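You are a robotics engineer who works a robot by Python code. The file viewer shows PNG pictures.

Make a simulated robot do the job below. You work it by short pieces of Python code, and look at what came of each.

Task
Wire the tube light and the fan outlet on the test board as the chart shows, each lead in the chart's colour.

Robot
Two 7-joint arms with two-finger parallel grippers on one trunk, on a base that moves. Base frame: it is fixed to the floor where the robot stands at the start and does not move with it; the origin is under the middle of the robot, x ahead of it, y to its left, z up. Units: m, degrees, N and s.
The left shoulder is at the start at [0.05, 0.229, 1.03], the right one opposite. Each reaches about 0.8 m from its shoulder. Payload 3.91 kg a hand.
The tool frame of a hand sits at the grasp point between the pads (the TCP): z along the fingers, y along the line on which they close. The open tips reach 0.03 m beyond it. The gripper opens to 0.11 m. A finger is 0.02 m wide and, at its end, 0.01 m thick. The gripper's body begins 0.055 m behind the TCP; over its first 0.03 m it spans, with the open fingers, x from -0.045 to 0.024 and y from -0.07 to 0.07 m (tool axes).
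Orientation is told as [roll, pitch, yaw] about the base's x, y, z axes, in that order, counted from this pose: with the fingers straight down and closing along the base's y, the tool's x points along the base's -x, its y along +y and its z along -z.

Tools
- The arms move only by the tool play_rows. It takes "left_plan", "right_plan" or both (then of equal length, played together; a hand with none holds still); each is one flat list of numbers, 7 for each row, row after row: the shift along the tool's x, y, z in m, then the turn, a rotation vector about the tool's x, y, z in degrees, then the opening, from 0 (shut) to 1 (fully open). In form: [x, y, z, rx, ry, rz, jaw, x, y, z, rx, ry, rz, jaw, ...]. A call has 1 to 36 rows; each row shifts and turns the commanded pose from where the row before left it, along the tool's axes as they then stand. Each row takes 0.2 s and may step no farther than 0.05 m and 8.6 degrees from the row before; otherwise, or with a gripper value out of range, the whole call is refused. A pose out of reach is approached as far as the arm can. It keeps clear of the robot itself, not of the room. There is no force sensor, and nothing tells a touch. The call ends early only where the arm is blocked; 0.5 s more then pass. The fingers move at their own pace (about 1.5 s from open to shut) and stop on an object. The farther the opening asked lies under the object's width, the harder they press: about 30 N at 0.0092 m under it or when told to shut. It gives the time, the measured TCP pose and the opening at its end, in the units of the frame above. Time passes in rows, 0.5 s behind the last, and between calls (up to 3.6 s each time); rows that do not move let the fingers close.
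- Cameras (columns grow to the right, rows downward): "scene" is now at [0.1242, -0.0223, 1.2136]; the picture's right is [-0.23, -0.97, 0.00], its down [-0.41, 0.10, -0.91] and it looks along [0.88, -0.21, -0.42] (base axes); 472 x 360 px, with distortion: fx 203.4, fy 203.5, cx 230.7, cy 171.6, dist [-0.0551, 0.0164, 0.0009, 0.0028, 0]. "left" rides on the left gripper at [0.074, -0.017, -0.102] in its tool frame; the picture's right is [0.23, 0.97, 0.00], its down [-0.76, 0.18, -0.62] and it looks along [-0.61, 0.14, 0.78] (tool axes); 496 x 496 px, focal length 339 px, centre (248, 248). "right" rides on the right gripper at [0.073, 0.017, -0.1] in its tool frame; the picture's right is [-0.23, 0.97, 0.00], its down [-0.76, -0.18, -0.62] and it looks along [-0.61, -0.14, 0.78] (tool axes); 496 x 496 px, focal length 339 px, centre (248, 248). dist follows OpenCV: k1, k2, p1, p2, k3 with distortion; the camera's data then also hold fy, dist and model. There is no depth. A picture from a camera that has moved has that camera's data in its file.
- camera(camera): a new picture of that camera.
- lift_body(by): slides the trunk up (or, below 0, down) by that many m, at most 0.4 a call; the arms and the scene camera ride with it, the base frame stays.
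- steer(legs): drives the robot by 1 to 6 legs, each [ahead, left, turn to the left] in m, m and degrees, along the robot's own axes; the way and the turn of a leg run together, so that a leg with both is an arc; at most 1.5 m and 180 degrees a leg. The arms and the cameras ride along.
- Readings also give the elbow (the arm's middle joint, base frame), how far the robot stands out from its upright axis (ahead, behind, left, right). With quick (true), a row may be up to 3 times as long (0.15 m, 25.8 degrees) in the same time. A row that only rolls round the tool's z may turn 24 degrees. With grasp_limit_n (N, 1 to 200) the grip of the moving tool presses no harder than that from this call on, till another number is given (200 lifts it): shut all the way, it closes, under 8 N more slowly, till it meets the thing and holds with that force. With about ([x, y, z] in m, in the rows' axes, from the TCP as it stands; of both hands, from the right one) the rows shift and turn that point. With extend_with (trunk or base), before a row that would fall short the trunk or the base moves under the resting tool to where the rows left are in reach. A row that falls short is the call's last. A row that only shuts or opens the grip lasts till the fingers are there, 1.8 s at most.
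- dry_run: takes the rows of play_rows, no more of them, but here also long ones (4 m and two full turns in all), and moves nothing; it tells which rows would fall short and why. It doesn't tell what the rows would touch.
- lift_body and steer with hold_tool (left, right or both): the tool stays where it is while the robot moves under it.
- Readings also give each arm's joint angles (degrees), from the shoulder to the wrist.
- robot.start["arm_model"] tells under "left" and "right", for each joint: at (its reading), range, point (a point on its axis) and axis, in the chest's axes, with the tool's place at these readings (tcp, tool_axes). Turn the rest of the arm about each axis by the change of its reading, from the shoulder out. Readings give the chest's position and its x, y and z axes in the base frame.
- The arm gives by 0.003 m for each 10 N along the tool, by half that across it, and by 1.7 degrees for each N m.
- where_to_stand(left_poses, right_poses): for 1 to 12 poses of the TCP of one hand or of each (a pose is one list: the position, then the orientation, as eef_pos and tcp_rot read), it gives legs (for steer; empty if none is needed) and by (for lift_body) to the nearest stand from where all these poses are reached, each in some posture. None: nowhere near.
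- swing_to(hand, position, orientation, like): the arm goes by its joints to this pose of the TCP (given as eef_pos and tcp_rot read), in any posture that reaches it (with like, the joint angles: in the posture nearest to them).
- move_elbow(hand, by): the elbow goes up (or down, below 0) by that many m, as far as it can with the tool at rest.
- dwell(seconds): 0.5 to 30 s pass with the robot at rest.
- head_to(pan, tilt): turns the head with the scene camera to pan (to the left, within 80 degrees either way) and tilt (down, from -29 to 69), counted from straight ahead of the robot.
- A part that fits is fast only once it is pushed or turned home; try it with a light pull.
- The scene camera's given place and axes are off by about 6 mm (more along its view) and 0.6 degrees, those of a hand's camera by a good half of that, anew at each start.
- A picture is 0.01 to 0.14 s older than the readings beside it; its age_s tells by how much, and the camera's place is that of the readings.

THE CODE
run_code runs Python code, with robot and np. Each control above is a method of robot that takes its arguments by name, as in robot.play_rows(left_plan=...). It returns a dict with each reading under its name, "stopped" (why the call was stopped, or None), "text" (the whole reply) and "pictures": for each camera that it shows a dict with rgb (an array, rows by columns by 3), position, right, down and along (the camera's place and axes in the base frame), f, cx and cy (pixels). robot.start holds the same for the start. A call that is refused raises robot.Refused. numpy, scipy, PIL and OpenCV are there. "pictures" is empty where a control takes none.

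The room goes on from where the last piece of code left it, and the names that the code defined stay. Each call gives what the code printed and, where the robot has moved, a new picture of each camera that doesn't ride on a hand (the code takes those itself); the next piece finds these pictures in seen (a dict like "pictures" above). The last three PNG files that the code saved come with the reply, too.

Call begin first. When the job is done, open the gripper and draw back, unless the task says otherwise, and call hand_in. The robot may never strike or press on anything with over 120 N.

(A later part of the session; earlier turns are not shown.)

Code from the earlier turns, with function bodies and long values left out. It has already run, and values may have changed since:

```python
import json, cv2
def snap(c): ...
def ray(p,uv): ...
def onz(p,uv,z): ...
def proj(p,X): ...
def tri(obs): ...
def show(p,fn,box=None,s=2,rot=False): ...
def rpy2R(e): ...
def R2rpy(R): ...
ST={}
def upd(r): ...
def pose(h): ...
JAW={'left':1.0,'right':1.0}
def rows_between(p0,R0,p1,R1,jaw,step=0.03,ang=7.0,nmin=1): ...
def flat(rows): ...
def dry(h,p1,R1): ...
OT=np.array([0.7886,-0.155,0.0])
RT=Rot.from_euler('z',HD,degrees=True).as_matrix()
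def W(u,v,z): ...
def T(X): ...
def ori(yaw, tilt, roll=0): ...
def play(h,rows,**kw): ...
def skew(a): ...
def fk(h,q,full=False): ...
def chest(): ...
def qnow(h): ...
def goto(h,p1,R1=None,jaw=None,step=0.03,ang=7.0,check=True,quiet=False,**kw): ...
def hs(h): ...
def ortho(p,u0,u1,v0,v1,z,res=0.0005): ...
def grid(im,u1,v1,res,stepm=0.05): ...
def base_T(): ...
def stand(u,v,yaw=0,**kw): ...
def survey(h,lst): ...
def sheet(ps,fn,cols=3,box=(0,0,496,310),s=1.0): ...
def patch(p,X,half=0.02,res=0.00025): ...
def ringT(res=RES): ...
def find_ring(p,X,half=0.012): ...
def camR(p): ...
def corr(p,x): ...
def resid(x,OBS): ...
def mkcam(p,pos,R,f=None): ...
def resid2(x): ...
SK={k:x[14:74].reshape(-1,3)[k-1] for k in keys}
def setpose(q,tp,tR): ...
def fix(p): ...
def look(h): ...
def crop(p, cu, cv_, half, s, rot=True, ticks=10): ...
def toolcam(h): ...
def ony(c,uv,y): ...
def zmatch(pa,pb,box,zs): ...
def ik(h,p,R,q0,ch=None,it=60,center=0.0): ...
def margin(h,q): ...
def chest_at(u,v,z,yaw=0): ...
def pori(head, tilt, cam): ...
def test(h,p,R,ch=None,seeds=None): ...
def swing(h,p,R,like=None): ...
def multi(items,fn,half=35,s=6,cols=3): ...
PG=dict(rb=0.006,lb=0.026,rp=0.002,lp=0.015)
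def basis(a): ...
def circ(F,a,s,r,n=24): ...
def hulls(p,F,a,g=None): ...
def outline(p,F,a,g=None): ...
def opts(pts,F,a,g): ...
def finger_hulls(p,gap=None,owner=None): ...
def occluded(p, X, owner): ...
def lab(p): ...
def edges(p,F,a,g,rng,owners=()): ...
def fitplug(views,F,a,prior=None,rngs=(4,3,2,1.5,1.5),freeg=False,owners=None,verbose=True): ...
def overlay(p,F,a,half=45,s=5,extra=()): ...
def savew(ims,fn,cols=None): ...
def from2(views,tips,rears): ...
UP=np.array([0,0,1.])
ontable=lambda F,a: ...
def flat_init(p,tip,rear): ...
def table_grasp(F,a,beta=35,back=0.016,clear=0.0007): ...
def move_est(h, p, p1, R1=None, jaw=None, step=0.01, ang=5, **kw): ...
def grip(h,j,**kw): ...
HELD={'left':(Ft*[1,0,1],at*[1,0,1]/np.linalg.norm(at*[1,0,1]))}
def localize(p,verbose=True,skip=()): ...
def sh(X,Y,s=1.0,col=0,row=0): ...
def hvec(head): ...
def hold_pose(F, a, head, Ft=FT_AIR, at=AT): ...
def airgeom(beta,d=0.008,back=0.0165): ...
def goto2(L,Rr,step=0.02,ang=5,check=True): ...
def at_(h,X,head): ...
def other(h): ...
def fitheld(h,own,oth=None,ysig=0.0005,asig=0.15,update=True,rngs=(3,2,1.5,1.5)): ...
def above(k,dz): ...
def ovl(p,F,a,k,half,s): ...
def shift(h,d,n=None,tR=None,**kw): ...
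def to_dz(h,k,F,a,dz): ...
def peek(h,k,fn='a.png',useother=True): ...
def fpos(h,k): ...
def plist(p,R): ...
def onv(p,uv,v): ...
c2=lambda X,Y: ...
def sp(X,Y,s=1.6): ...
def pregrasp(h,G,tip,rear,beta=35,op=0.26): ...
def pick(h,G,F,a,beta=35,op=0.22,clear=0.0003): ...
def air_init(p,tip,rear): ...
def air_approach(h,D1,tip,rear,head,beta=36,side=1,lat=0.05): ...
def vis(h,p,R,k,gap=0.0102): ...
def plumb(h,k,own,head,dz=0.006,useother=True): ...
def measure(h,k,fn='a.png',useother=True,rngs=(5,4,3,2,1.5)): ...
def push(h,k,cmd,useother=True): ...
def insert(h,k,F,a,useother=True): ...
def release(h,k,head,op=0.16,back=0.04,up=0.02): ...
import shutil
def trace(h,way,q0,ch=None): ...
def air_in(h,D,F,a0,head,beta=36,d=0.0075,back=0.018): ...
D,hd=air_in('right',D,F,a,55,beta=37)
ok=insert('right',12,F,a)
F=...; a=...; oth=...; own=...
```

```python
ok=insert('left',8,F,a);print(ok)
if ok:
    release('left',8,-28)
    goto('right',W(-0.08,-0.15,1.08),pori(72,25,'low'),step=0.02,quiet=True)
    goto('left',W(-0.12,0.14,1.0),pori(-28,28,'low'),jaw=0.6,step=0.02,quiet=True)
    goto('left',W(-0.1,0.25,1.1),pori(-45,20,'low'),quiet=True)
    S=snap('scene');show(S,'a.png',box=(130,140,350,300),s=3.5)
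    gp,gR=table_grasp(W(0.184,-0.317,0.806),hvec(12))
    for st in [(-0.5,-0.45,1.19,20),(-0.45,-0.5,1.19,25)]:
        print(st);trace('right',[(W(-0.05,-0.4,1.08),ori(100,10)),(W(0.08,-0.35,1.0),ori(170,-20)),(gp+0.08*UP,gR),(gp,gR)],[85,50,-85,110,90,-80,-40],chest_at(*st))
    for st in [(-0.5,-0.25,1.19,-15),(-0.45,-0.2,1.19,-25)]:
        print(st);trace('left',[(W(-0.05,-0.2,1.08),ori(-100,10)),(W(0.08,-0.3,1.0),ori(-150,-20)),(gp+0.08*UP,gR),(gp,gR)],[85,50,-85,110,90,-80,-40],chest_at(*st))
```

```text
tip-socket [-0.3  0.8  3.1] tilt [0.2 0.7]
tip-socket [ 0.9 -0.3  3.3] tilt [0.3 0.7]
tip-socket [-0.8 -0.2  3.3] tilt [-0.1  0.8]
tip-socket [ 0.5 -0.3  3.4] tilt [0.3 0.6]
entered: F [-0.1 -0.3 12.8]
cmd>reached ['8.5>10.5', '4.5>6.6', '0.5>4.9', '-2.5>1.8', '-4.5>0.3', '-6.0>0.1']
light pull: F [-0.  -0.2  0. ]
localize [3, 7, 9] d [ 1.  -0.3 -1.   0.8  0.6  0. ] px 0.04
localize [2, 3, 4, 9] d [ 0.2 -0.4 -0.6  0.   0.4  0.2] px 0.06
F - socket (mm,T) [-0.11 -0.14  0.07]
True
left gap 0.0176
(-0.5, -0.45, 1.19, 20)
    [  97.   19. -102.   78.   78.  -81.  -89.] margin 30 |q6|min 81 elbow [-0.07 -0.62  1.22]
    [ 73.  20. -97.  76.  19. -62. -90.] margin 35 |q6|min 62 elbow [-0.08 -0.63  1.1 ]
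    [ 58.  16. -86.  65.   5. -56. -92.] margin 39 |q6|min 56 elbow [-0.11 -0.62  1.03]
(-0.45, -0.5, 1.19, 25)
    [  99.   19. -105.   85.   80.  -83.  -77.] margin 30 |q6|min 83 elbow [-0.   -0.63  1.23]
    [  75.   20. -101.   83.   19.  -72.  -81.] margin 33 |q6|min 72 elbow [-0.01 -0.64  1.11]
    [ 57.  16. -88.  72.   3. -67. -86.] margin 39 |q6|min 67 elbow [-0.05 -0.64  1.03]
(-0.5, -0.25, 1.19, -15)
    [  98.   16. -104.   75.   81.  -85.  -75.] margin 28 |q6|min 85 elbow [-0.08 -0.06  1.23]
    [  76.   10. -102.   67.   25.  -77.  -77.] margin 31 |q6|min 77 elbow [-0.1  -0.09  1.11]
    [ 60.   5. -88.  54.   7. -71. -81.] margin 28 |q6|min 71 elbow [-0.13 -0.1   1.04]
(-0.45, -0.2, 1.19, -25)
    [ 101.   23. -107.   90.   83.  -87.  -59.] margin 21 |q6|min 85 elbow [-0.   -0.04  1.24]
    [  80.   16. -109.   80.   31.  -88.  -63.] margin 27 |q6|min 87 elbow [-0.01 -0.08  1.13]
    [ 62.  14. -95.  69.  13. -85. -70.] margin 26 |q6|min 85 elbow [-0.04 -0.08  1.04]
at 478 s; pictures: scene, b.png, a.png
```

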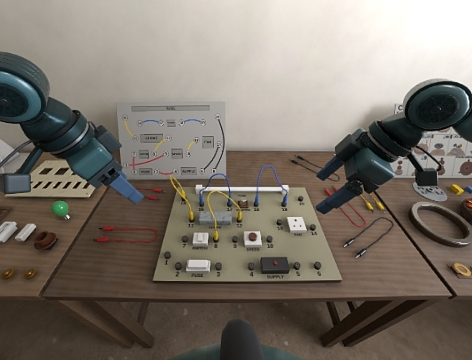

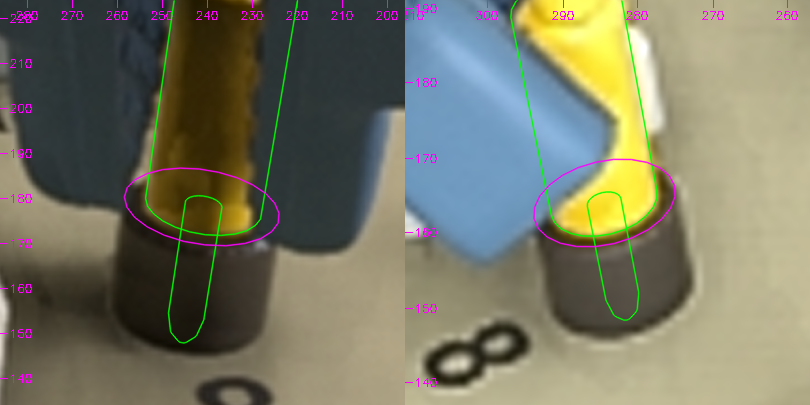

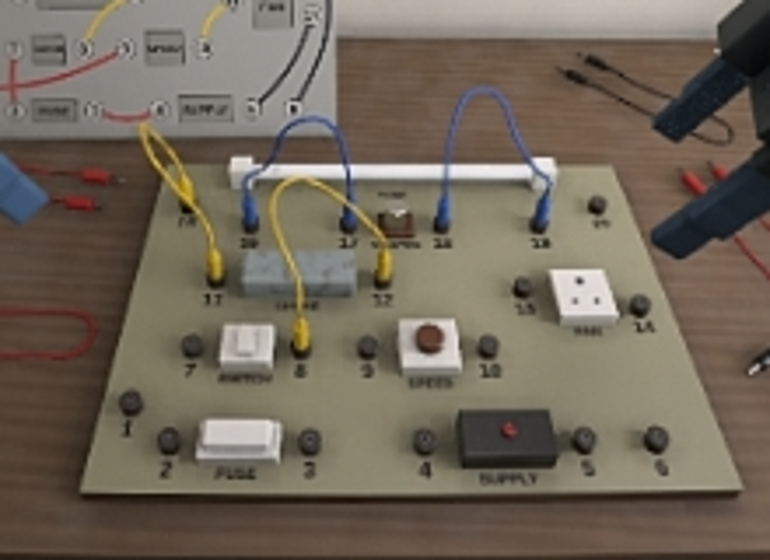

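```python
goto('right',W(-0.1,-0.15,1.1),ori(90,15),quiet=True)
stand(-0.52,-0.42,20)
upd(robot.head_to(pan=-10,tilt=42))
goto('right',W(0.0,-0.38,1.05),ori(120,5),quiet=True)
goto('right',W(0.08,-0.35,1.0),ori(170,-20),quiet=True)
goto('right',gp+0.08*UP,gR,jaw=0.6)
G=look('right');show(G,'a.png',box=(0,0,496,330),s=1.6,rot=True)
```

```text
stand (array([-0.5177, -0.4223]), 19.5) None chest [-0.5193 -0.4232  1.1952]
right T [ 0.1503 -0.3242  0.9076] err [ 0.4 -0.   1.5] rot 0.36 gap 0.0666 q [82.6, 20.6, -113.3, 74.9, 25.3, -53.7, -80.3]
at 491 s; pictures: scene, a.png
```

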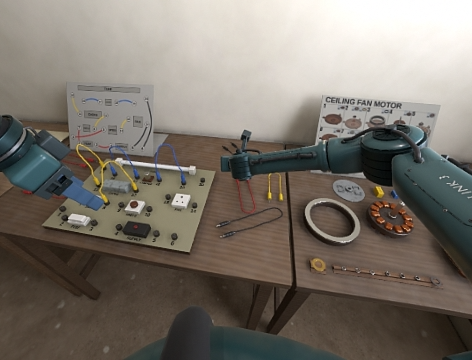

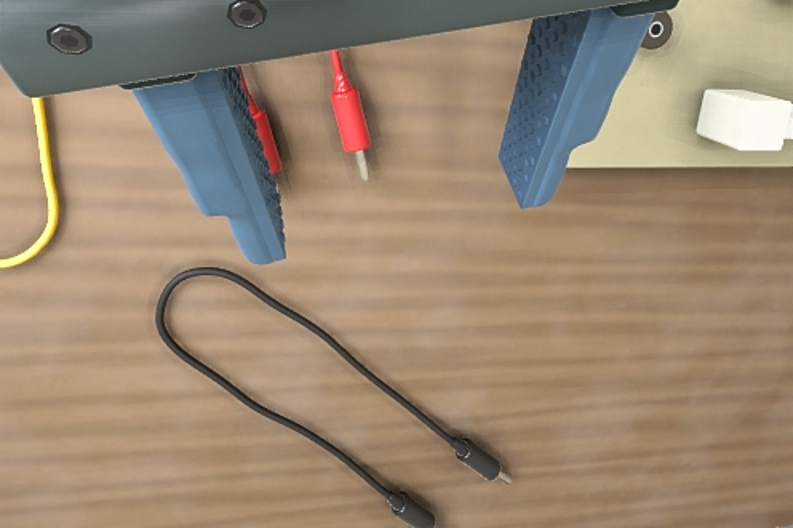

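```python
G,F,a=pregrasp('right',G,sp(365,181),sp(345,92));shutil.copy('b.png','a.png')
pick('right',G,F,a,clear=0.0008)
assert ST['right_finger_gap']>0.009
goto('right',W(0.13,-0.33,1.0),ori(180,-35),step=0.015,ang=4,quiet=True)
goto('right',W(0.08,-0.35,1.2),ori(140,0),step=0.015,ang=4,quiet=True)
goto('right',W(-0.05,-0.36,1.29),ori(75,28),step=0.015,ang=4,quiet=True)
S=snap('scene');show(S,'c.png',s=1.3)
```

```text
edges [51] med px 0.24 
plug [ 0.1824 -0.3197  0.8058] head 17.4
right T [ 0.1488 -0.3294  0.8576] err [-0.2  0.7  1.5] rot 0.44 gap 0.0285 q [77.7, 20.5, -115.7, 70.4, 18.2, -45.7, -77.3]
edges [51] med px 0.20 
plug [ 0.1823 -0.3192  0.8058] head 17.3
edges [49] med px 0.14 
corner z 0.8006 in tool [ 3.3 -1.3 40.1] [0.5709 0.0049 0.821 ]
right gap 0.0103
right T [ 0.1485 -0.3316  0.8535] err [-1.4 -1.  -0.9] rot 0.00 gap 0.0103 q [76.9, 20.9, -115.2, 70.6, 16.6, -45.7, -77.1]
at 507 s; pictures: scene, a.png, b.png, c.png
```

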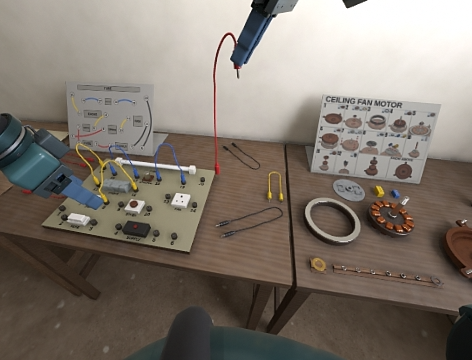

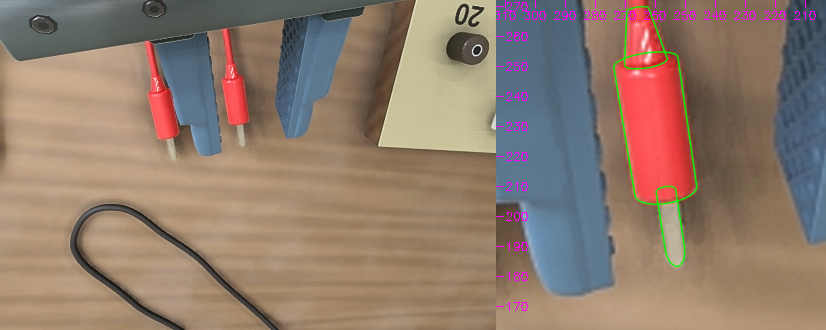

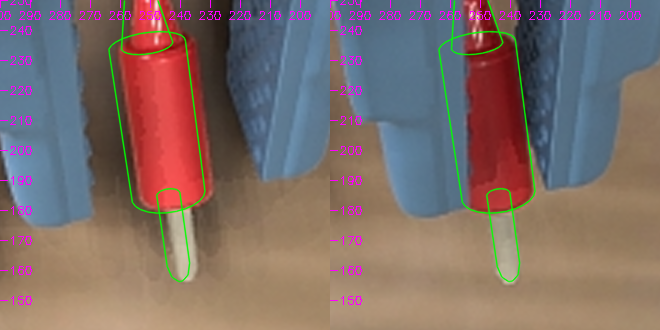

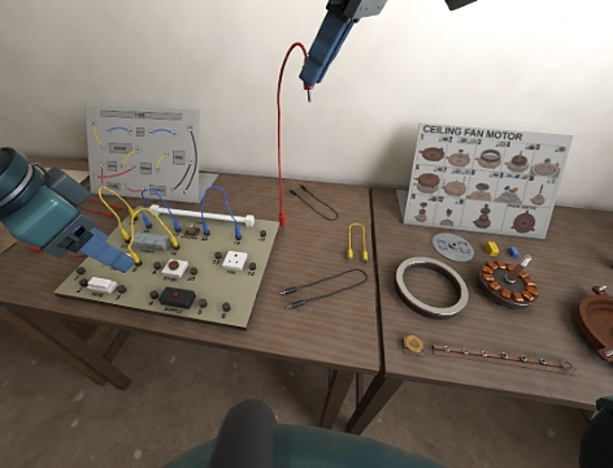

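```python
goto('right',W(-0.12,-0.38,1.30),ori(70,30),step=0.015,ang=4,quiet=True)
stand(-0.56,0.10,0)
upd(robot.head_to(pan=0,tilt=40))
goto('right',*at_('right',W(-0.13,0.13,1.25),45),step=0.015,ang=4)
goto('left',W(-0.15,0.27,1.06),pori(-65,35,'low'),jaw=0.7)
upd(robot.dwell(seconds=4))
D1=localize(look('left'));show(D1,'b.png',box=(0,0,496,330),s=1.6,rot=True)
```

```text
stand (array([-0.567 ,  0.1077]), 0.29999999999999893) None chest [-0.566   0.1064  1.1969]
right T [-0.1436  0.1126  1.2854] err [-0.1 -3.2  0.6] rot 0.36 gap 0.0103 q [122.4, 27.1, -81.1, 101.9, 103.8, -77.1, 36.7]
left T [-0.1498  0.2691  1.0583] err [-0.  -0.9 -1.7] rot 0.21 gap 0.0769 q [80.6, 64.9, -75.6, 123.4, 95.0, -62.5, -8.3]
localize [3, 7] d [ 0.1 -0.4  0.8 -0.9 -0.3 -0.2] px 0.04
at 525 s; pictures: scene, b.png
```

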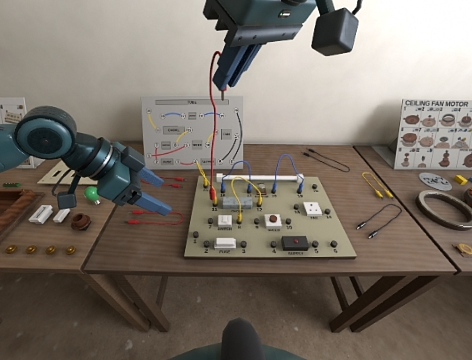

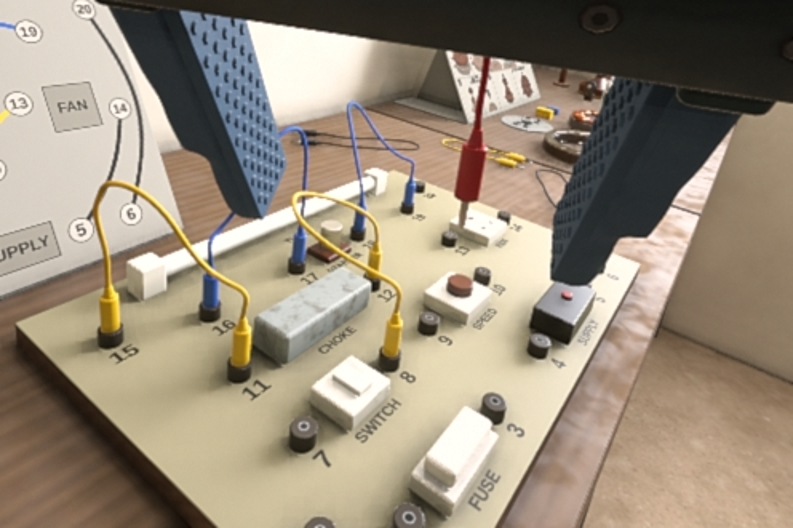

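```python
vs,F,a=air_approach('left',D1,sp(462,230),sp(475,149),-65,lat=0.035)
shutil.copy('a.png','b.png')
D,hd=air_in('left',vs[-1],F,a,-65,beta=37)
```

```text
edges [49] med px 0.07 
first [-0.1051  0.1378  0.9926] [-0.0099 -0.0009 -1.    ]
edges [49, 50] med px 0.24 
edges [50, 48, 49] med px 0.47 
edges [49, 49, 49, 50] med px 0.40 
plug [-0.1131  0.1554  1.0007] [-0.02    0.0199 -0.9996]
edges [46] med px 0.25 
moved mm [ 0.4 -1.3 -0.9] in tool [ 6.5 -0.5 40.6] d 6.5 low corner behind face 6.3
at 535 s; pictures: scene, b.png, a.png
```

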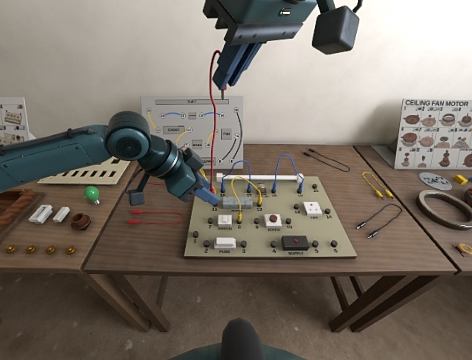

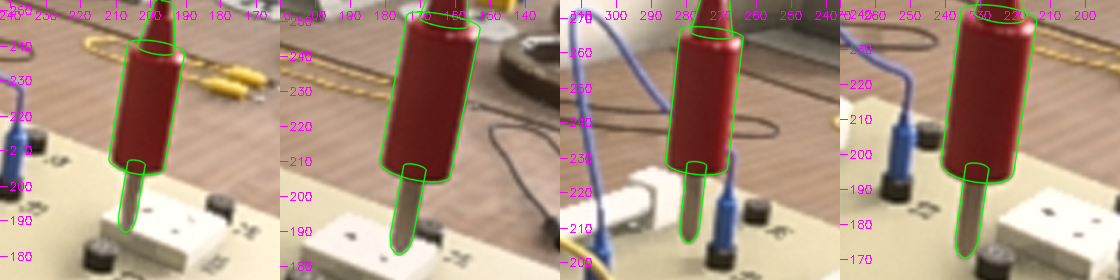

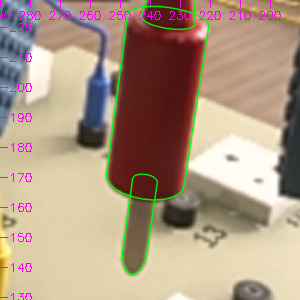

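```python
grip('left',0.0);HELD['left']=hd
print(vis('left',*at_('left',W(-0.11,0.19,0.90),-52),9))
goto2(at_('left',W(-0.12,0.2,1.01),-60),at_('right',W(-0.11,0.05,1.15),35))
goto2(at_('left',W(-0.115,0.2,0.95),-55),at_('right',W(-0.06,0.025,0.97),22))
goto2(at_('left',W(-0.11,0.19,0.90),-52),at_('right',above(9,0.012),20),step=0.012)
own,oth,F,a=measure('right',9)
own,oth,F,a=plumb('right',9,own,20)
sheet([own,oth],'b.png',cols=2,s=1.0)
```

```text
left gap 0.0106
(np.float64(1.0), array([189., 176.]))
left [-0.13    0.2169  1.0448] err [-0.2 -0.1 -1.3] 0.0106 [79.7, 55.7, -78.3, 122.0, 83.5, -57.9, 6.1]
right [-0.1272  0.0415  1.186 ] err [0.2 3.1 1.2] 0.0103 [115.9, 40.9, -90.1, 118.2, 90.6, -70.7, 47.0]
left [-0.1252  0.2185  0.9881] err [1.6 2.  2. ] 0.0107 [73.0, 54.9, -81.9, 122.1, 70.0, -53.3, 14.3]
right [-0.0793  0.0178  1.0035] err [-0.5  0.5 -1.3] 0.0103 [97.4, 39.7, -105.4, 117.4, 57.7, -60.8, 67.2]
left [-0.1229  0.2031  0.9346] err [-1.3 -2.2 -1.5] 0.0107 [68.4, 51.1, -85.7, 119.7, 58.6, -50.1, 21.8]
right [-0.0629  0.0208  0.8929] err [-2.1 -2.4 -0.3] 0.0103 [85.3, 34.4, -111.1, 107.7, 42.4, -54.0, 74.4]
localize [7, 9, 10] d [ 0.2  0.5 -0.1  1.1 -0.3 -1. ] px 0.03
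localize [1, 2, 3, 4, 7] d [ 0.4 -1.1  0.6  0.3 -0.6  0.8] px 0.05
edges [33, 24] med px 0.30 
right held [ 4.2  0.5 38.3] beta 34.3 side -0.3 tip [13.2  0.4 51.5] was [12.4  0.  53.2]
tip - socket (mm, T) [-2.91 -2.15 12.65] axis tilt [ 0.6 -0.3]
localize [7, 9, 10] d [ 0.7  0.1  0.3  0.3 -0.3  0.2] px 0.02
localize [1, 2, 3, 4, 7] d [ 0.3 -1.1  0.7  0.1 -0.5  0.5] px 0.04
edges [33, 23] med px 0.32 
right held [ 4.1  0.5 38.4] beta 33.9 side -0.3 tip [13.   0.4 51.6] was [13.2  0.4 51.5]
tip - socket (mm, T) [0.4  0.91 5.63] axis tilt [0.5 0.3]
at 544 s; pictures: scene, a.png, b.png
```

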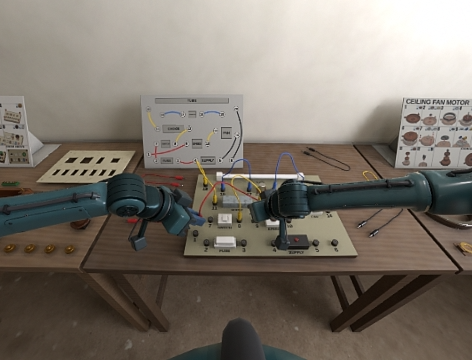

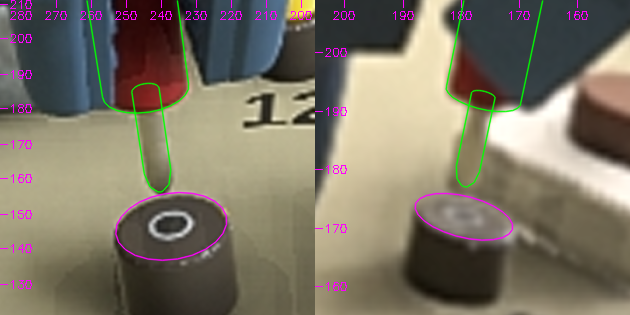

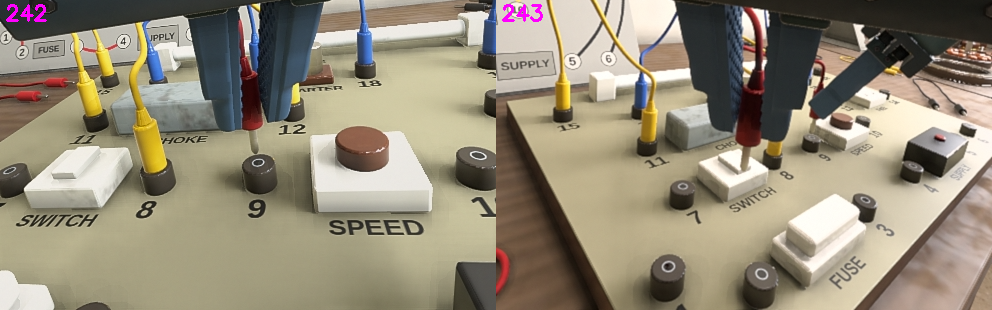

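```python
ok=insert('right',9,F,a);print(ok)
if ok:
    shutil.copy('b.png','c.png')
    release('right',9,20)
    goto('right',W(-0.15,0.0,0.935),pori(25,33,'low'),step=0.015,quiet=True)
    goto('left',*at_('left',above(1,0.04),-62),step=0.012,quiet=True)
    goto('right',W(-0.18,0.10,0.945),pori(45,32,'low'),jaw=0.8,step=0.015)
    goto('left',*at_('left',above(1,0.012),-62),step=0.012)
    own,oth,F,a=measure('left',1)
    own,oth,F,a=plumb('left',1,own,-62)
    sheet([own,oth],'b.png',cols=2,s=1.0)
```

```text
tip-socket [-1.  -0.9  3.2] tilt [-0.1  0. ]
tip-socket [1.6 0.5 3.3] tilt [1.1 0.4]
tip-socket [1.9 0.8 1.7] tilt [4.2 1.2]
tip-socket [-1.8 -0.9  4.1] tilt [0.1 0.2]
tip-socket [1.3 0.6 4. ] tilt [2.2 0.7]
NOT ALIGNED
False
at 549 s; pictures: scene, a.png
```

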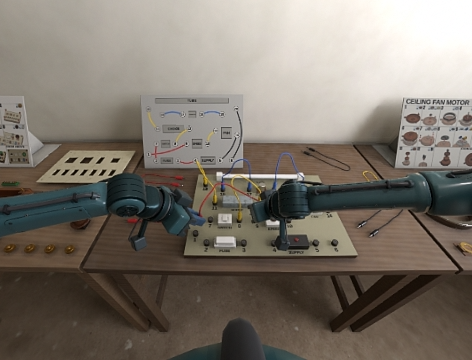

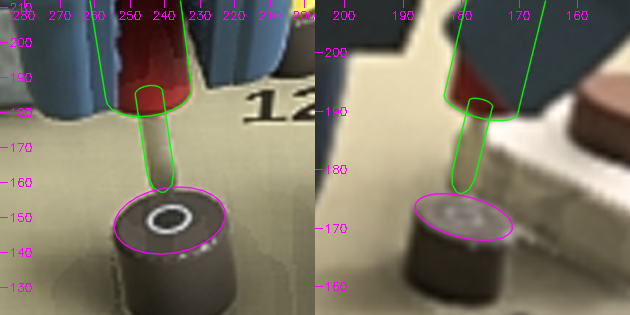

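```python
def setheld(h,Fmm,beta,side=0):
    b=np.radians(beta);a=np.array([np.sin(b),np.radians(side),np.cos(b)]);HELD[h]=(np.array(Fmm)*1e-3,a/np.linalg.norm(a))
def insert(h,k,useother=True):
    dz=0.003
    for it in range(7):
        own=localize(look(h),verbose=False);F=own['tp']+own['tR']@HELD[h][0];a=own['tR']@HELD[h][1]
        e=SK[k]+dz*UP-(F+PG['lp']*a)
        print('tip-socket',np.round((F+PG['lp']*a-SK[k])@RT*1e3,1),'tilt',np.round(np.degrees(a@RT)[:2],1))
        if (np.linalg.norm(e[:2])<0.0006 and abs(e[2])<0.002) or it==6: break
        shift(h,e*[0.75,0.75,1]);upd(robot.dwell(seconds=0.5))
    oth=localize(look(other(h)),verbose=False) if useother else None
    savew([ovl(own,F,a,k,45,3.5)]+([ovl(oth,F,a,k,27,35/6)] if useother else []),'a.png')
    if np.linalg.norm(e[:2])>0.001: print('NOT ALIGNED');return False
    cmd=(F-SK[k])[2]
    shift(h,[e[0]*0.5,e[1]*0.5,0.0115-cmd],n=5);cmd=0.0115
    own,d=fpos(h,k);print('entered: F',np.round(d@RT*1e3,1))
    if d[2]>0.0145 or np.linalg.norm(d[:2])>0.0015:
        print('DID NOT ENTER');peek(h,k,'b.png',useother);return False
    return push(h,k,cmd,useother)
setheld('right',[4.1,0.5,38.4],34.6,-0.3)
ok=insert('right',9);print(ok)
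```

```text
tip-socket [0.3 0.4 4. ] tilt [-0.2  0. ]
entered: F [ 1.   0.3 14.5]
cmd>reached ['8.5>9.0', '4.5>6.4', '0.5>4.7', '-2.5>1.6', '-4.5>0.4', '-6.0>0.0']
light pull: F [-0.   0.2 -0.1]
localize [3, 4, 10] d [ 1.1  0.5  0.4 -0.2 -0.3 -0.3] px 0.02
localize [1, 2, 3, 4, 7] d [ 0.  -0.1  0.3  0.5 -0.7 -0.6] px 0.03
F - socket (mm,T) [0.05 0.2  0.01]
True
at 556 s; pictures: scene, a.png, b.png
```

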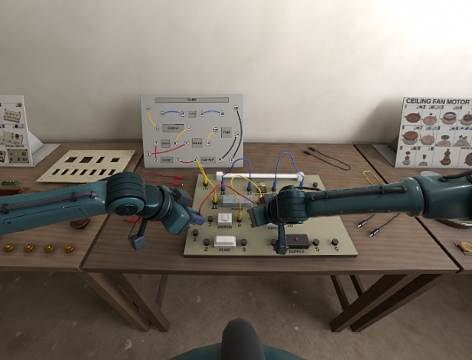

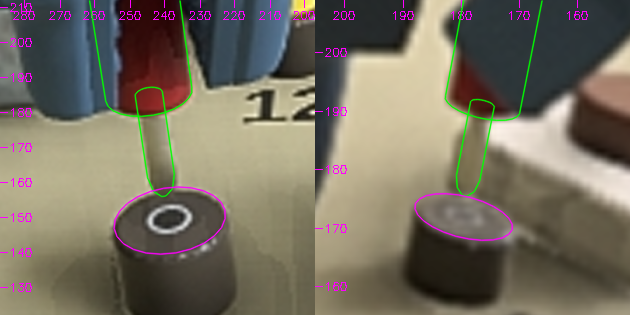

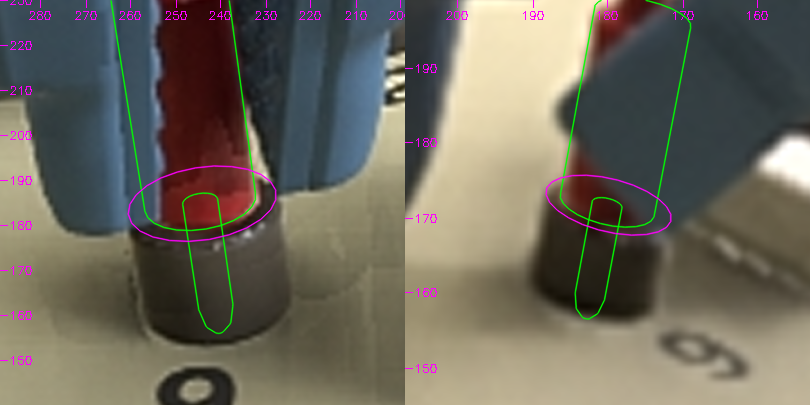

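```python
release('right',9,20)
goto('right',W(-0.15,0.0,0.935),pori(25,33,'low'),step=0.015,quiet=True)
goto('left',*at_('left',above(1,0.04),-62),step=0.012,quiet=True)
goto('right',W(-0.18,0.10,0.945),pori(45,32,'low'),jaw=0.8,step=0.015)
goto('left',*at_('left',above(1,0.012),-62),step=0.012)
own,oth,F,a=measure('left',1)
own,oth,F,a=plumb('left',1,own,-62)
sheet([own,oth],'b.png',cols=2,s=1.0)
```

```text
right gap 0.0172
right T [-0.1812  0.1012  0.9464] err [-0.9  1.5  1.4] rot 0.28 gap 0.0875 q [92.3, 29.2, -110.4, 125.5, 50.0, -56.4, 65.7]
left T [-0.1045  0.2307  0.8937] err [ 0.1 -1.6 -0.8] rot 0.27 gap 0.0107 q [66.3, 52.5, -88.6, 108.9, 73.9, -40.9, -5.9]
localize [1, 2] d [-0.2 -0.5  0.4 -0.2  0.1  0.1] px 0.02
localize [1, 2, 3, 7] d [-1.1  0.8 -0.6  0.5  1.   0.6] px 0.04
edges [33, 31] med px 0.27 
left held [ 7.2  0.1 38.9] beta 35.0 side 0.4 tip [16.4  0.2 52. ] was [16.3 -0.  53.3]
tip - socket (mm, T) [-0.38  0.01 12.75] axis tilt [ 1.8 -2. ]
localize [1, 2] d [-0.6 -0.3  0.6 -0.1  0.1 -0.2] px 0.03
localize [1, 2, 3, 7] d [-1.1  0.8 -0.6  0.5  1.   0.6] px 0.05
edges [35, 29] med px 0.23 
left held [ 7.2  0.1 38.7] beta 34.9 side 0.5 tip [16.4  0.2 51.8] was [16.4  0.2 52. ]
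tip - socket (mm, T) [-0.73 -0.16  6.28] axis tilt [-0.1 -0.3]
at 566 s; pictures: scene, a.png, b.png
```

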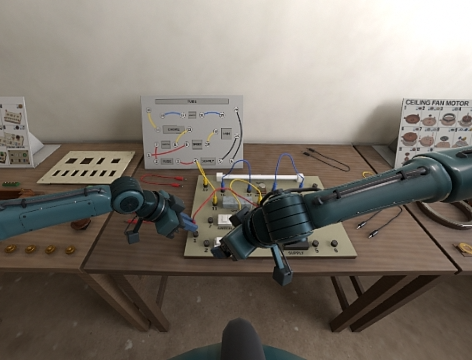

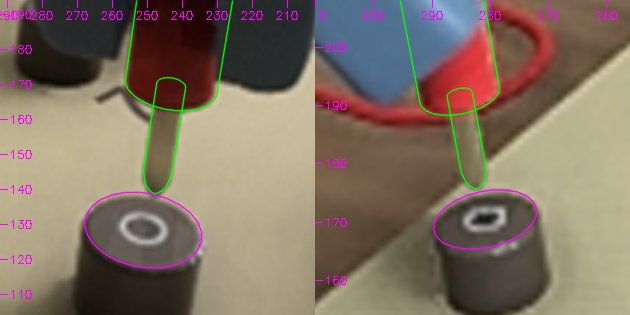

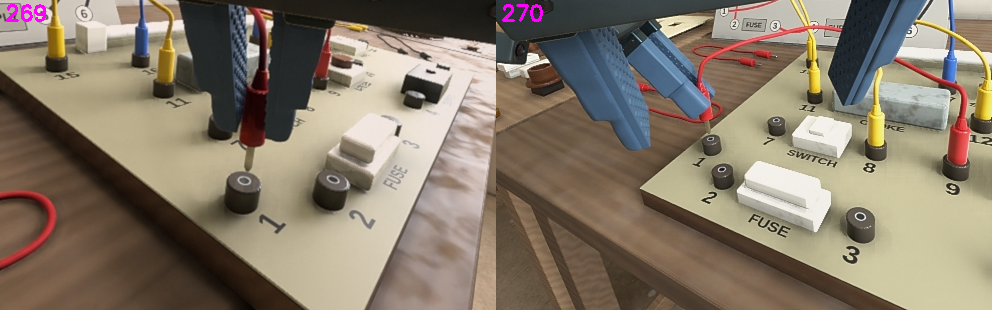

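```python
ok=insert('left',1);print(ok)
if ok:
    shutil.copy('b.png','c.png')
    release('left',1,-62)
    goto('right',W(-0.2,0.05,1.0),pori(35,28,'low'),step=0.02,quiet=True)
    goto('left',W(-0.12,0.3,1.0),pori(-70,25,'low'),jaw=0.9,step=0.02,quiet=True)
    goto('left',W(-0.07,0.25,1.05),pori(-80,5,'low'),step=0.02,quiet=True)
    V1=localize(look('right'));V2=localize(look('left'));sheet([V2,V1],'a.png',cols=2,s=1.4)
```

```text
tip-socket [-0.7 -0.1  6.3] tilt [-0.1 -0.3]
tip-socket [ 0.3 -0.7  3.5] tilt [-0.1 -0.4]
tip-socket [0.2 0.3 2.4] tilt [-0.1 -0.3]
entered: F [ 0.1  0.1 12.4]
cmd>reached ['8.5>11.2', '4.5>6.2', '0.5>4.7', '-2.5>1.6', '-4.5>1.3', '-6.0>0.4']
light pull: F [-0.   0.3  0.1]
localize [2] d [-0.5 -0.4  0.9 -0.2  0.2 -0. ] px 0.03
localize [2, 3, 7] d [-0.5  0.3 -0.7  0.1  0.4 -0.1] px 0.02
F - socket (mm,T) [-0.03  0.36  0.07]
True
left gap 0.0173
localize [2, 3, 4, 7, 10] d [ 0.1 -0.5 -0.2  1.1 -0.2 -1.8] px 0.04
localize [2, 3, 7] d [-0.6 -0.3  0.1 -0.3  0.7  0.2] px 0.04
at 582 s; pictures: scene, b.png, c.png, a.png
```

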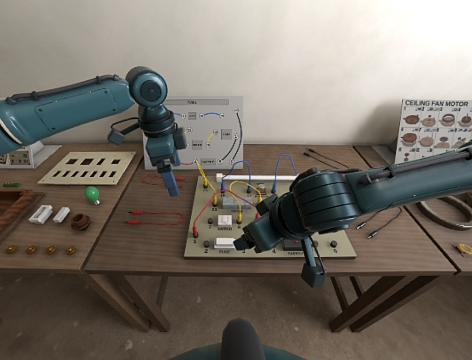

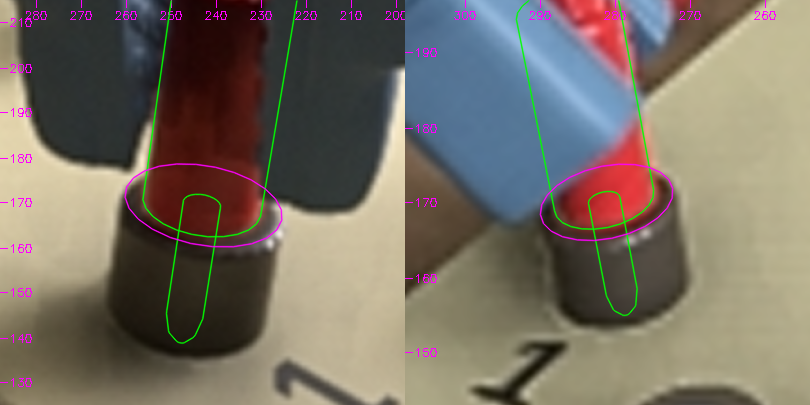

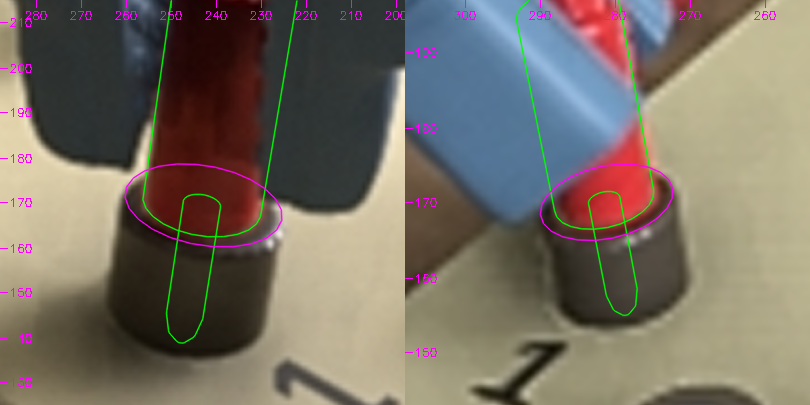

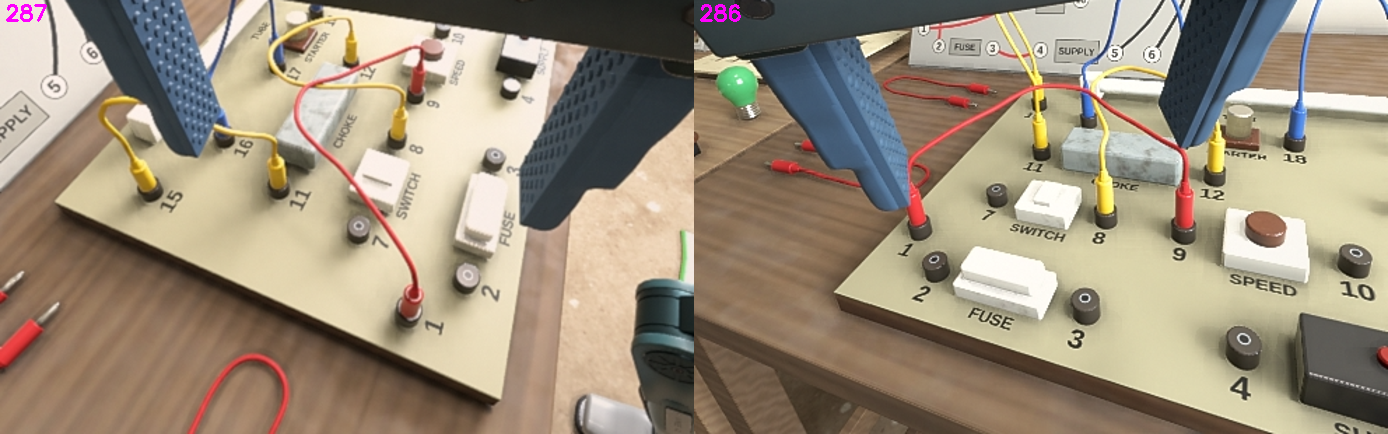

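```python
def cmask(p,col):
    hsv=cv2.cvtColor(p['rgb'],cv2.COLOR_RGB2HSV);H,S_,V=hsv[...,0],hsv[...,1],hsv[...,2]
    if col=='red': m=((H<5)|(H>170))&(S_>120)&(V>70)
    if col=='yellow': m=(H>17)&(H<32)&(S_>140)&(V>110)
    if col=='blue': m=(H>105)&(H<125)&(S_>140)&(V>70)
    if col=='black': m=(V<70)
    return cv2.dilate(m.astype(np.uint8),np.ones((2,2),np.uint8))>0
def carve(views,col,box,res=0.002):
    g=np.stack(np.meshgrid(*[np.arange(box[2*i],box[2*i+1],res) for i in range(3)],indexing='ij'),-1).reshape(-1,3)
    for p in views:
        uv=np.round(proj(p,OT+g@RT.T)).astype(int);m=cmask(p,col);ok=(uv>=0).all(1)&(uv[:,0]<m.shape[1])&(uv[:,1]<m.shape[0])
        g=g[ok];uv=uv[ok];g=g[m[uv[:,1],uv[:,0]]]
    return g
g=carve([V1,V2],'red',(-0.13,0.05,0.02,0.24,0.87,1.0))
for v in np.arange(0.22,0.02,-0.015):
    s=g[np.abs(g[:,1]-v)<0.003]
    if len(s): print(round(v,3),np.round(np.median(s,0),3),len(s))
```

```text
0.22 [-0.074  0.22   0.932] 16
0.205 [-0.076  0.206  0.89 ] 81
0.19 [-0.048  0.19   0.906] 85
0.175 [-0.026  0.176  0.898] 52
0.16 [0.002 0.16  0.9  ] 32
0.145 [0.016 0.146 0.898] 14
0.13 [0.022 0.128 0.896] 16
0.115 [0.014 0.116 0.896] 63
0.1 [0.012 0.1   0.886] 132
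0.085 [0.002 0.086 0.884] 79
0.07 [-0.006  0.07   0.882] 101
0.055 [-0.016  0.056  0.881] 90
0.04 [-0.026  0.04   0.88 ] 68
0.025 [-0.044  0.028  0.875] 2
at 582 s; pictures: none, as the robot has not moved
```

```python
goto('right',W(-0.18,-0.08,1.08),pori(55,25,'low'),quiet=True)
gp,gR=table_grasp(W(-0.044,0.443,0.806),hvec(90))
trace('left',[pose('left'),(W(-0.05,0.38,1.0),pori(90,25,'top')),(gp+0.08*UP,gR),(gp,gR)],ST['left_joint angles'])
goto('left',W(-0.05,0.38,1.0),pori(90,25,'top'),quiet=True)
goto('left',gp+0.08*UP,gR,jaw=0.6)
G=look('left');show(G,'a.png',box=(0,0,496,330),s=1.6,rot=True)
```

```text
[ 102.   36. -112.   87.   84.  -95.  -41.] margin 20 |q6|min 86 elbow [-0.26  0.5   1.24]
    [  87.   22. -122.   73.   65. -103.  -34.] margin 12 |q6|min 95 elbow [-0.22  0.44  1.17]
    [  73.   18. -114.   61.   54. -100.  -36.] margin 12 |q6|min 99 elbow [-0.23  0.42  1.1 ]
left T [-0.0424  0.4071  0.9071] err [ 1.3 -1.5  1. ] rot 0.61 gap 0.0658 q [83.8, 22.6, -116.4, 72.1, 60.5, -105.3, -35.4]
at 586 s; pictures: scene, a.png
```

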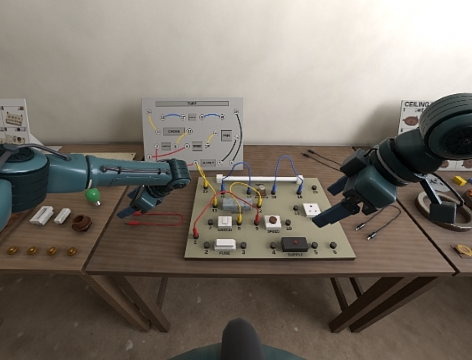

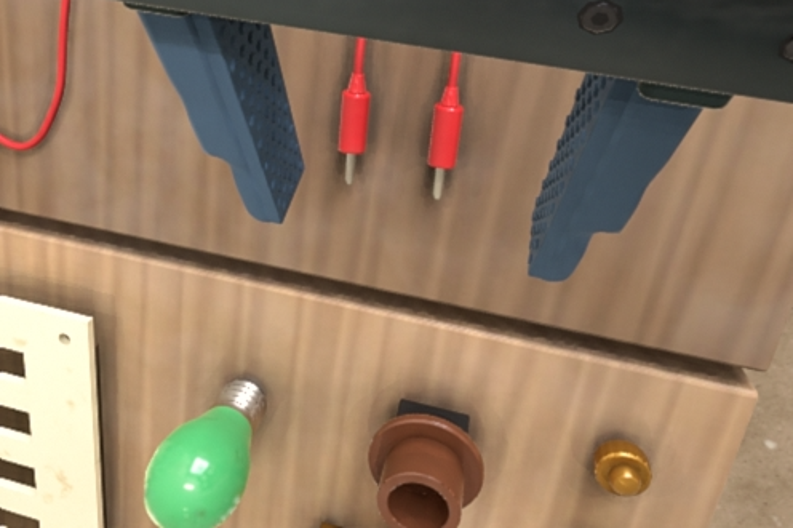

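```python
G,F,a=pregrasp('left',G,sp(436,199),sp(449,105))
pick('left',G,F,a,clear=0.0005);shutil.copy('b.png','a.png')
assert ST['left_finger_gap']>0.009
goto('left',W(-0.04,0.40,1.0),pori(90,30,'top'),step=0.015,ang=4,quiet=True)
goto('left',W(-0.05,0.39,1.2),pori(-90,10,'low'),step=0.015,ang=4,quiet=True)
goto('left',W(-0.10,0.33,1.28),pori(-65,30,'low'),step=0.015,ang=4,quiet=True)
goto('left',*at_('left',W(-0.13,0.19,1.25),-45),step=0.015,ang=4)
goto('right',W(-0.18,0.07,1.06),pori(50,35,'low'),jaw=0.7)
upd(robot.dwell(seconds=4))
D1=localize(look('right'));show(D1,'b.png',box=(0,0,496,330),s=1.6,rot=True)
```

```text
edges [51] med px 0.26 
plug [-0.0445  0.4443  0.8058] head 91.1
left T [-0.0444  0.411   0.8575] err [-0.2  1.6  1.4] rot 0.41 gap 0.0289 q [77.6, 19.7, -117.2, 64.7, 58.2, -101.4, -34.8]
edges [51] med px 0.27 
plug [-0.045   0.4439  0.8057] head 91.3
edges [49] med px 0.16 
corner z 0.8008 in tool [ 4.5  0.1 42. ] [ 0.5745 -0.0001  0.8185]
left gap 0.0104
left T [-0.0432  0.4053  0.855 ] err [-2.2 -1.2 -1.2] rot 0.00 gap 0.0104 q [76.7, 18.9, -115.9, 63.3, 57.7, -101.7, -35.3]
left T [-0.1436  0.203   1.2868] err [ 0.5 -1.7 -0.2] rot 0.33 gap 0.0103 q [118.7, 43.5, -76.4, 108.4, 106.4, -82.0, 26.8]
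right T [-0.1793  0.0696  1.0564] err [ 0.5 -0.6 -3.6] rot 0.22 gap 0.0766 q [105.8, 41.0, -102.9, 131.6, 71.4, -55.0, 49.2]
localize [2, 7] d [-0.1  0.2  0.   0.2  0.1  0.1] px 0.01
at 609 s; pictures: scene, a.png, b.png
```

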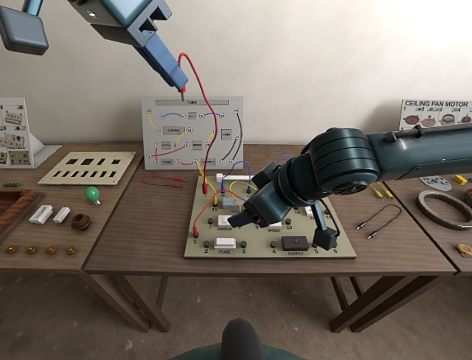

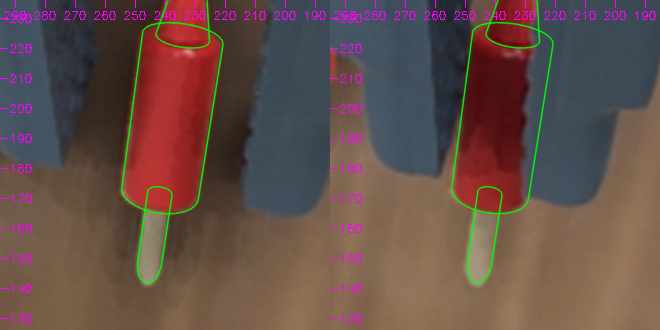

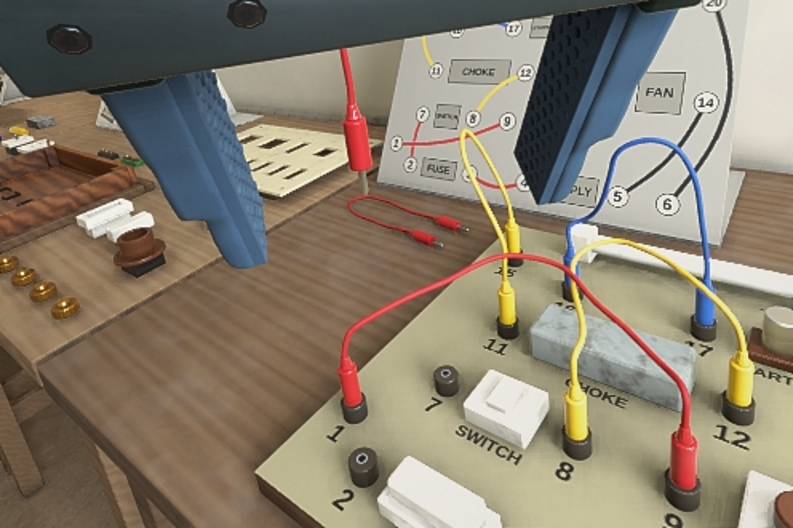

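```python
vs,F,a=air_approach('right',D1,sp(365,197),sp(354,120),30,lat=0.035)
shutil.copy('a.png','b.png')
D,hd=air_in('right',vs[-1],F,a,30,beta=37)
```

```text
edges [47] med px 0.13 
first [-0.0881  0.1803  0.9971] [-0.028  -0.0243 -0.9993]
edges [48, 20] med px 0.16 
edges [48, 50, 51] med px 0.27 
edges [48, 50, 50, 51] med px 0.28 
plug [-0.0935  0.1748  1.0003] [-0.0076  0.0101 -0.9999]
edges [46] med px 0.24 
moved mm [ 2.   0.1 -0.6] in tool [ 5.1  0.1 42.3] d 4.3 low corner behind face 6.7
at 619 s; pictures: scene, b.png, a.png
```

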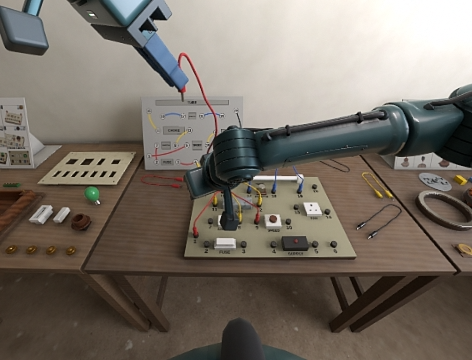

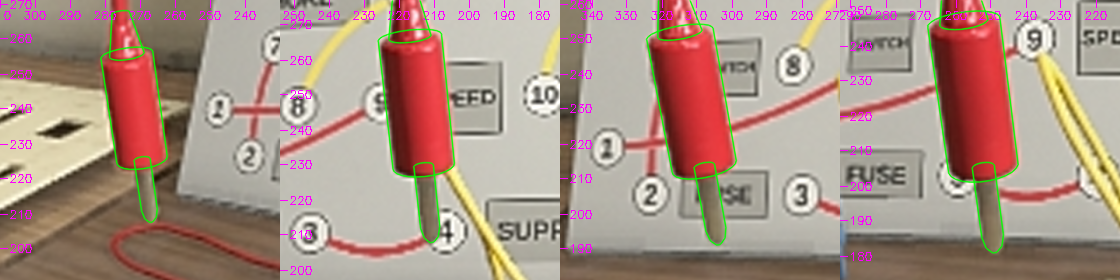

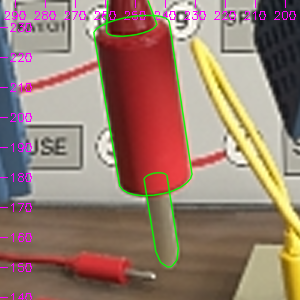

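```python
grip('right',0.0);HELD['right']=hd
print(vis('left',*at_('left',W(-0.06,0.285,0.93),-62),7))
goto2(at_('left',W(-0.10,0.28,1.15),-55),at_('right',W(-0.085,0.155,1.0),30))
pre=above(7,0.014)-0.022*hvec(30)
goto2(at_('left',W(-0.06,0.285,1.0),-62),at_('right',pre+0.08*UP,30))
goto2(at_('left',W(-0.06,0.285,0.93),-62),at_('right',pre,30),step=0.012)
goto('right',*at_('right',above(7,0.012),30),step=0.006)
own,oth,F,a=measure('right',7)
sheet([own,oth],'b.png',cols=2,s=1.2)
```

```text
right gap 0.0105
(np.float64(1.0), array([205., 121.]))
left [-0.1128  0.2959  1.1866] err [-1.2 -0.6 -0.4] 0.0103 [103.3, 61.7, -78.6, 111.9, 106.2, -73.6, -1.2]
right [-0.1031  0.1434  1.0354] err [ 0.9 -0.8 -1.1] 0.0105 [99.8, 20.2, -102.6, 112.3, 57.8, -62.6, 73.9]
left [-0.0712  0.3036  1.0377] err [-1.4  0.9  0.7] 0.0103 [87.4, 60.7, -86.7, 105.7, 100.7, -58.1, -20.7]
right [-0.0818  0.1529  0.9755] err [ 1.2 -1.1 -1.4] 0.0105 [94.0, 16.7, -106.8, 105.3, 51.4, -58.3, 74.3]
left [-0.0685  0.3031  0.9641] err [ 1.1 -0.2 -2.9] 0.0103 [78.5, 59.1, -89.6, 103.2, 95.3, -49.2, -23.5]
right [-0.0832  0.1554  0.8986] err [0.4 1.7 1.7] 0.0105 [84.2, 14.8, -111.5, 99.9, 39.2, -53.7, 78.8]
right T [-0.063   0.1655  0.8938] err [ 1.4  0.6 -1.1] rot 0.41 gap 0.0105 q [83.4, 12.4, -110.9, 94.0, 41.3, -51.7, 76.1]
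localize [7] d [-0.1  0.1 -0.2  0.   0.   0. ] px 0.0
localize [7] d [ 0.1 -0.1  0.1 -0.1 -0.1  0.1] px 0.01
edges [32, 28] med px 0.29 
right held [ 6.3  0.5 39.3] beta 36.3 side -0.2 tip [15.8  0.4 52.2] was [15.   0.  54.9]
tip - socket (mm, T) [-0.37 -0.51 12.26] axis tilt [1.7 0.8]
at 627 s; pictures: scene, a.png, b.png
```

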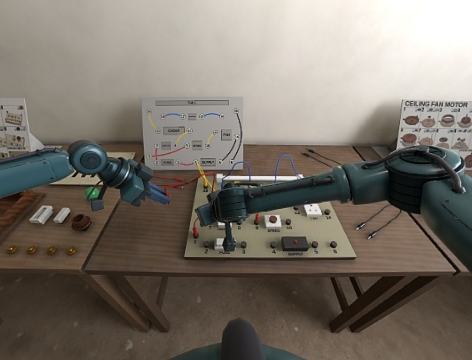

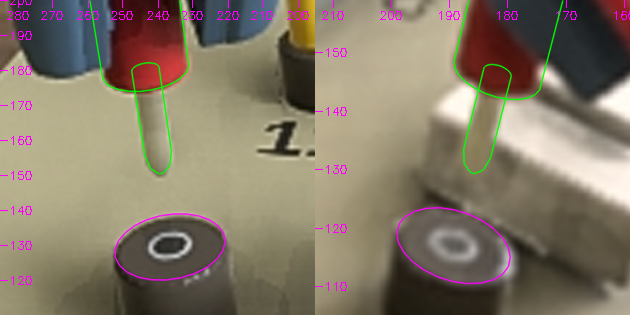

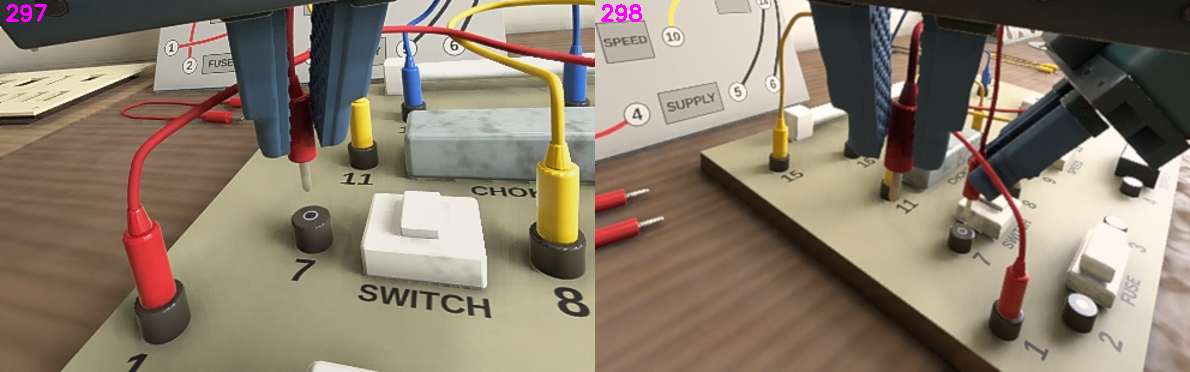

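```python
own,oth,F,a=plumb('right',7,own,30)
ok=insert('right',7);print(ok)
```

```text
localize [7] d [-0.2  0.6 -0.2  0.1  0.1  0.1] px 0.02
localize [7] d [ 0.1 -0.1  0.1 -0.1 -0.1  0.1] px 0.01
edges [32, 29] med px 0.24 
right held [ 5.9  0.4 40.2] beta 36.0 side -0.3 tip [15.3  0.3 53.2] was [15.8  0.4 52.2]
tip - socket (mm, T) [-0.63  0.22  5.86] axis tilt [0.7 0.1]
tip-socket [-0.6  0.2  5.9] tilt [0.7 0.1]
tip-socket [-0.6  0.3  2.9] tilt [0.6 0.2]
tip-socket [ 0.7 -0.6  3.8] tilt [0.6 0.2]
tip-socket [-0.2  0.8  3.7] tilt [0.7 0.2]
tip-socket [0.3 0.1 2.2] tilt [0.7 0.2]
entered: F [ 0.4 -0.4 12.7]
cmd>reached ['8.5>9.8', '4.5>6.6', '0.5>4.9', '-2.5>1.8', '-4.5>0.6', '-6.0>0.3']
light pull: F [ 0.  -0.   0.1]
localize [2] d [ 0.1 -0.4 -0.1 -0.1 -0.   0.1] px 0.0
localize: no rings
F - socket (mm,T) [-0.18 -0.35  0.46]
True
at 639 s; pictures: scene, a.png, b.png
```

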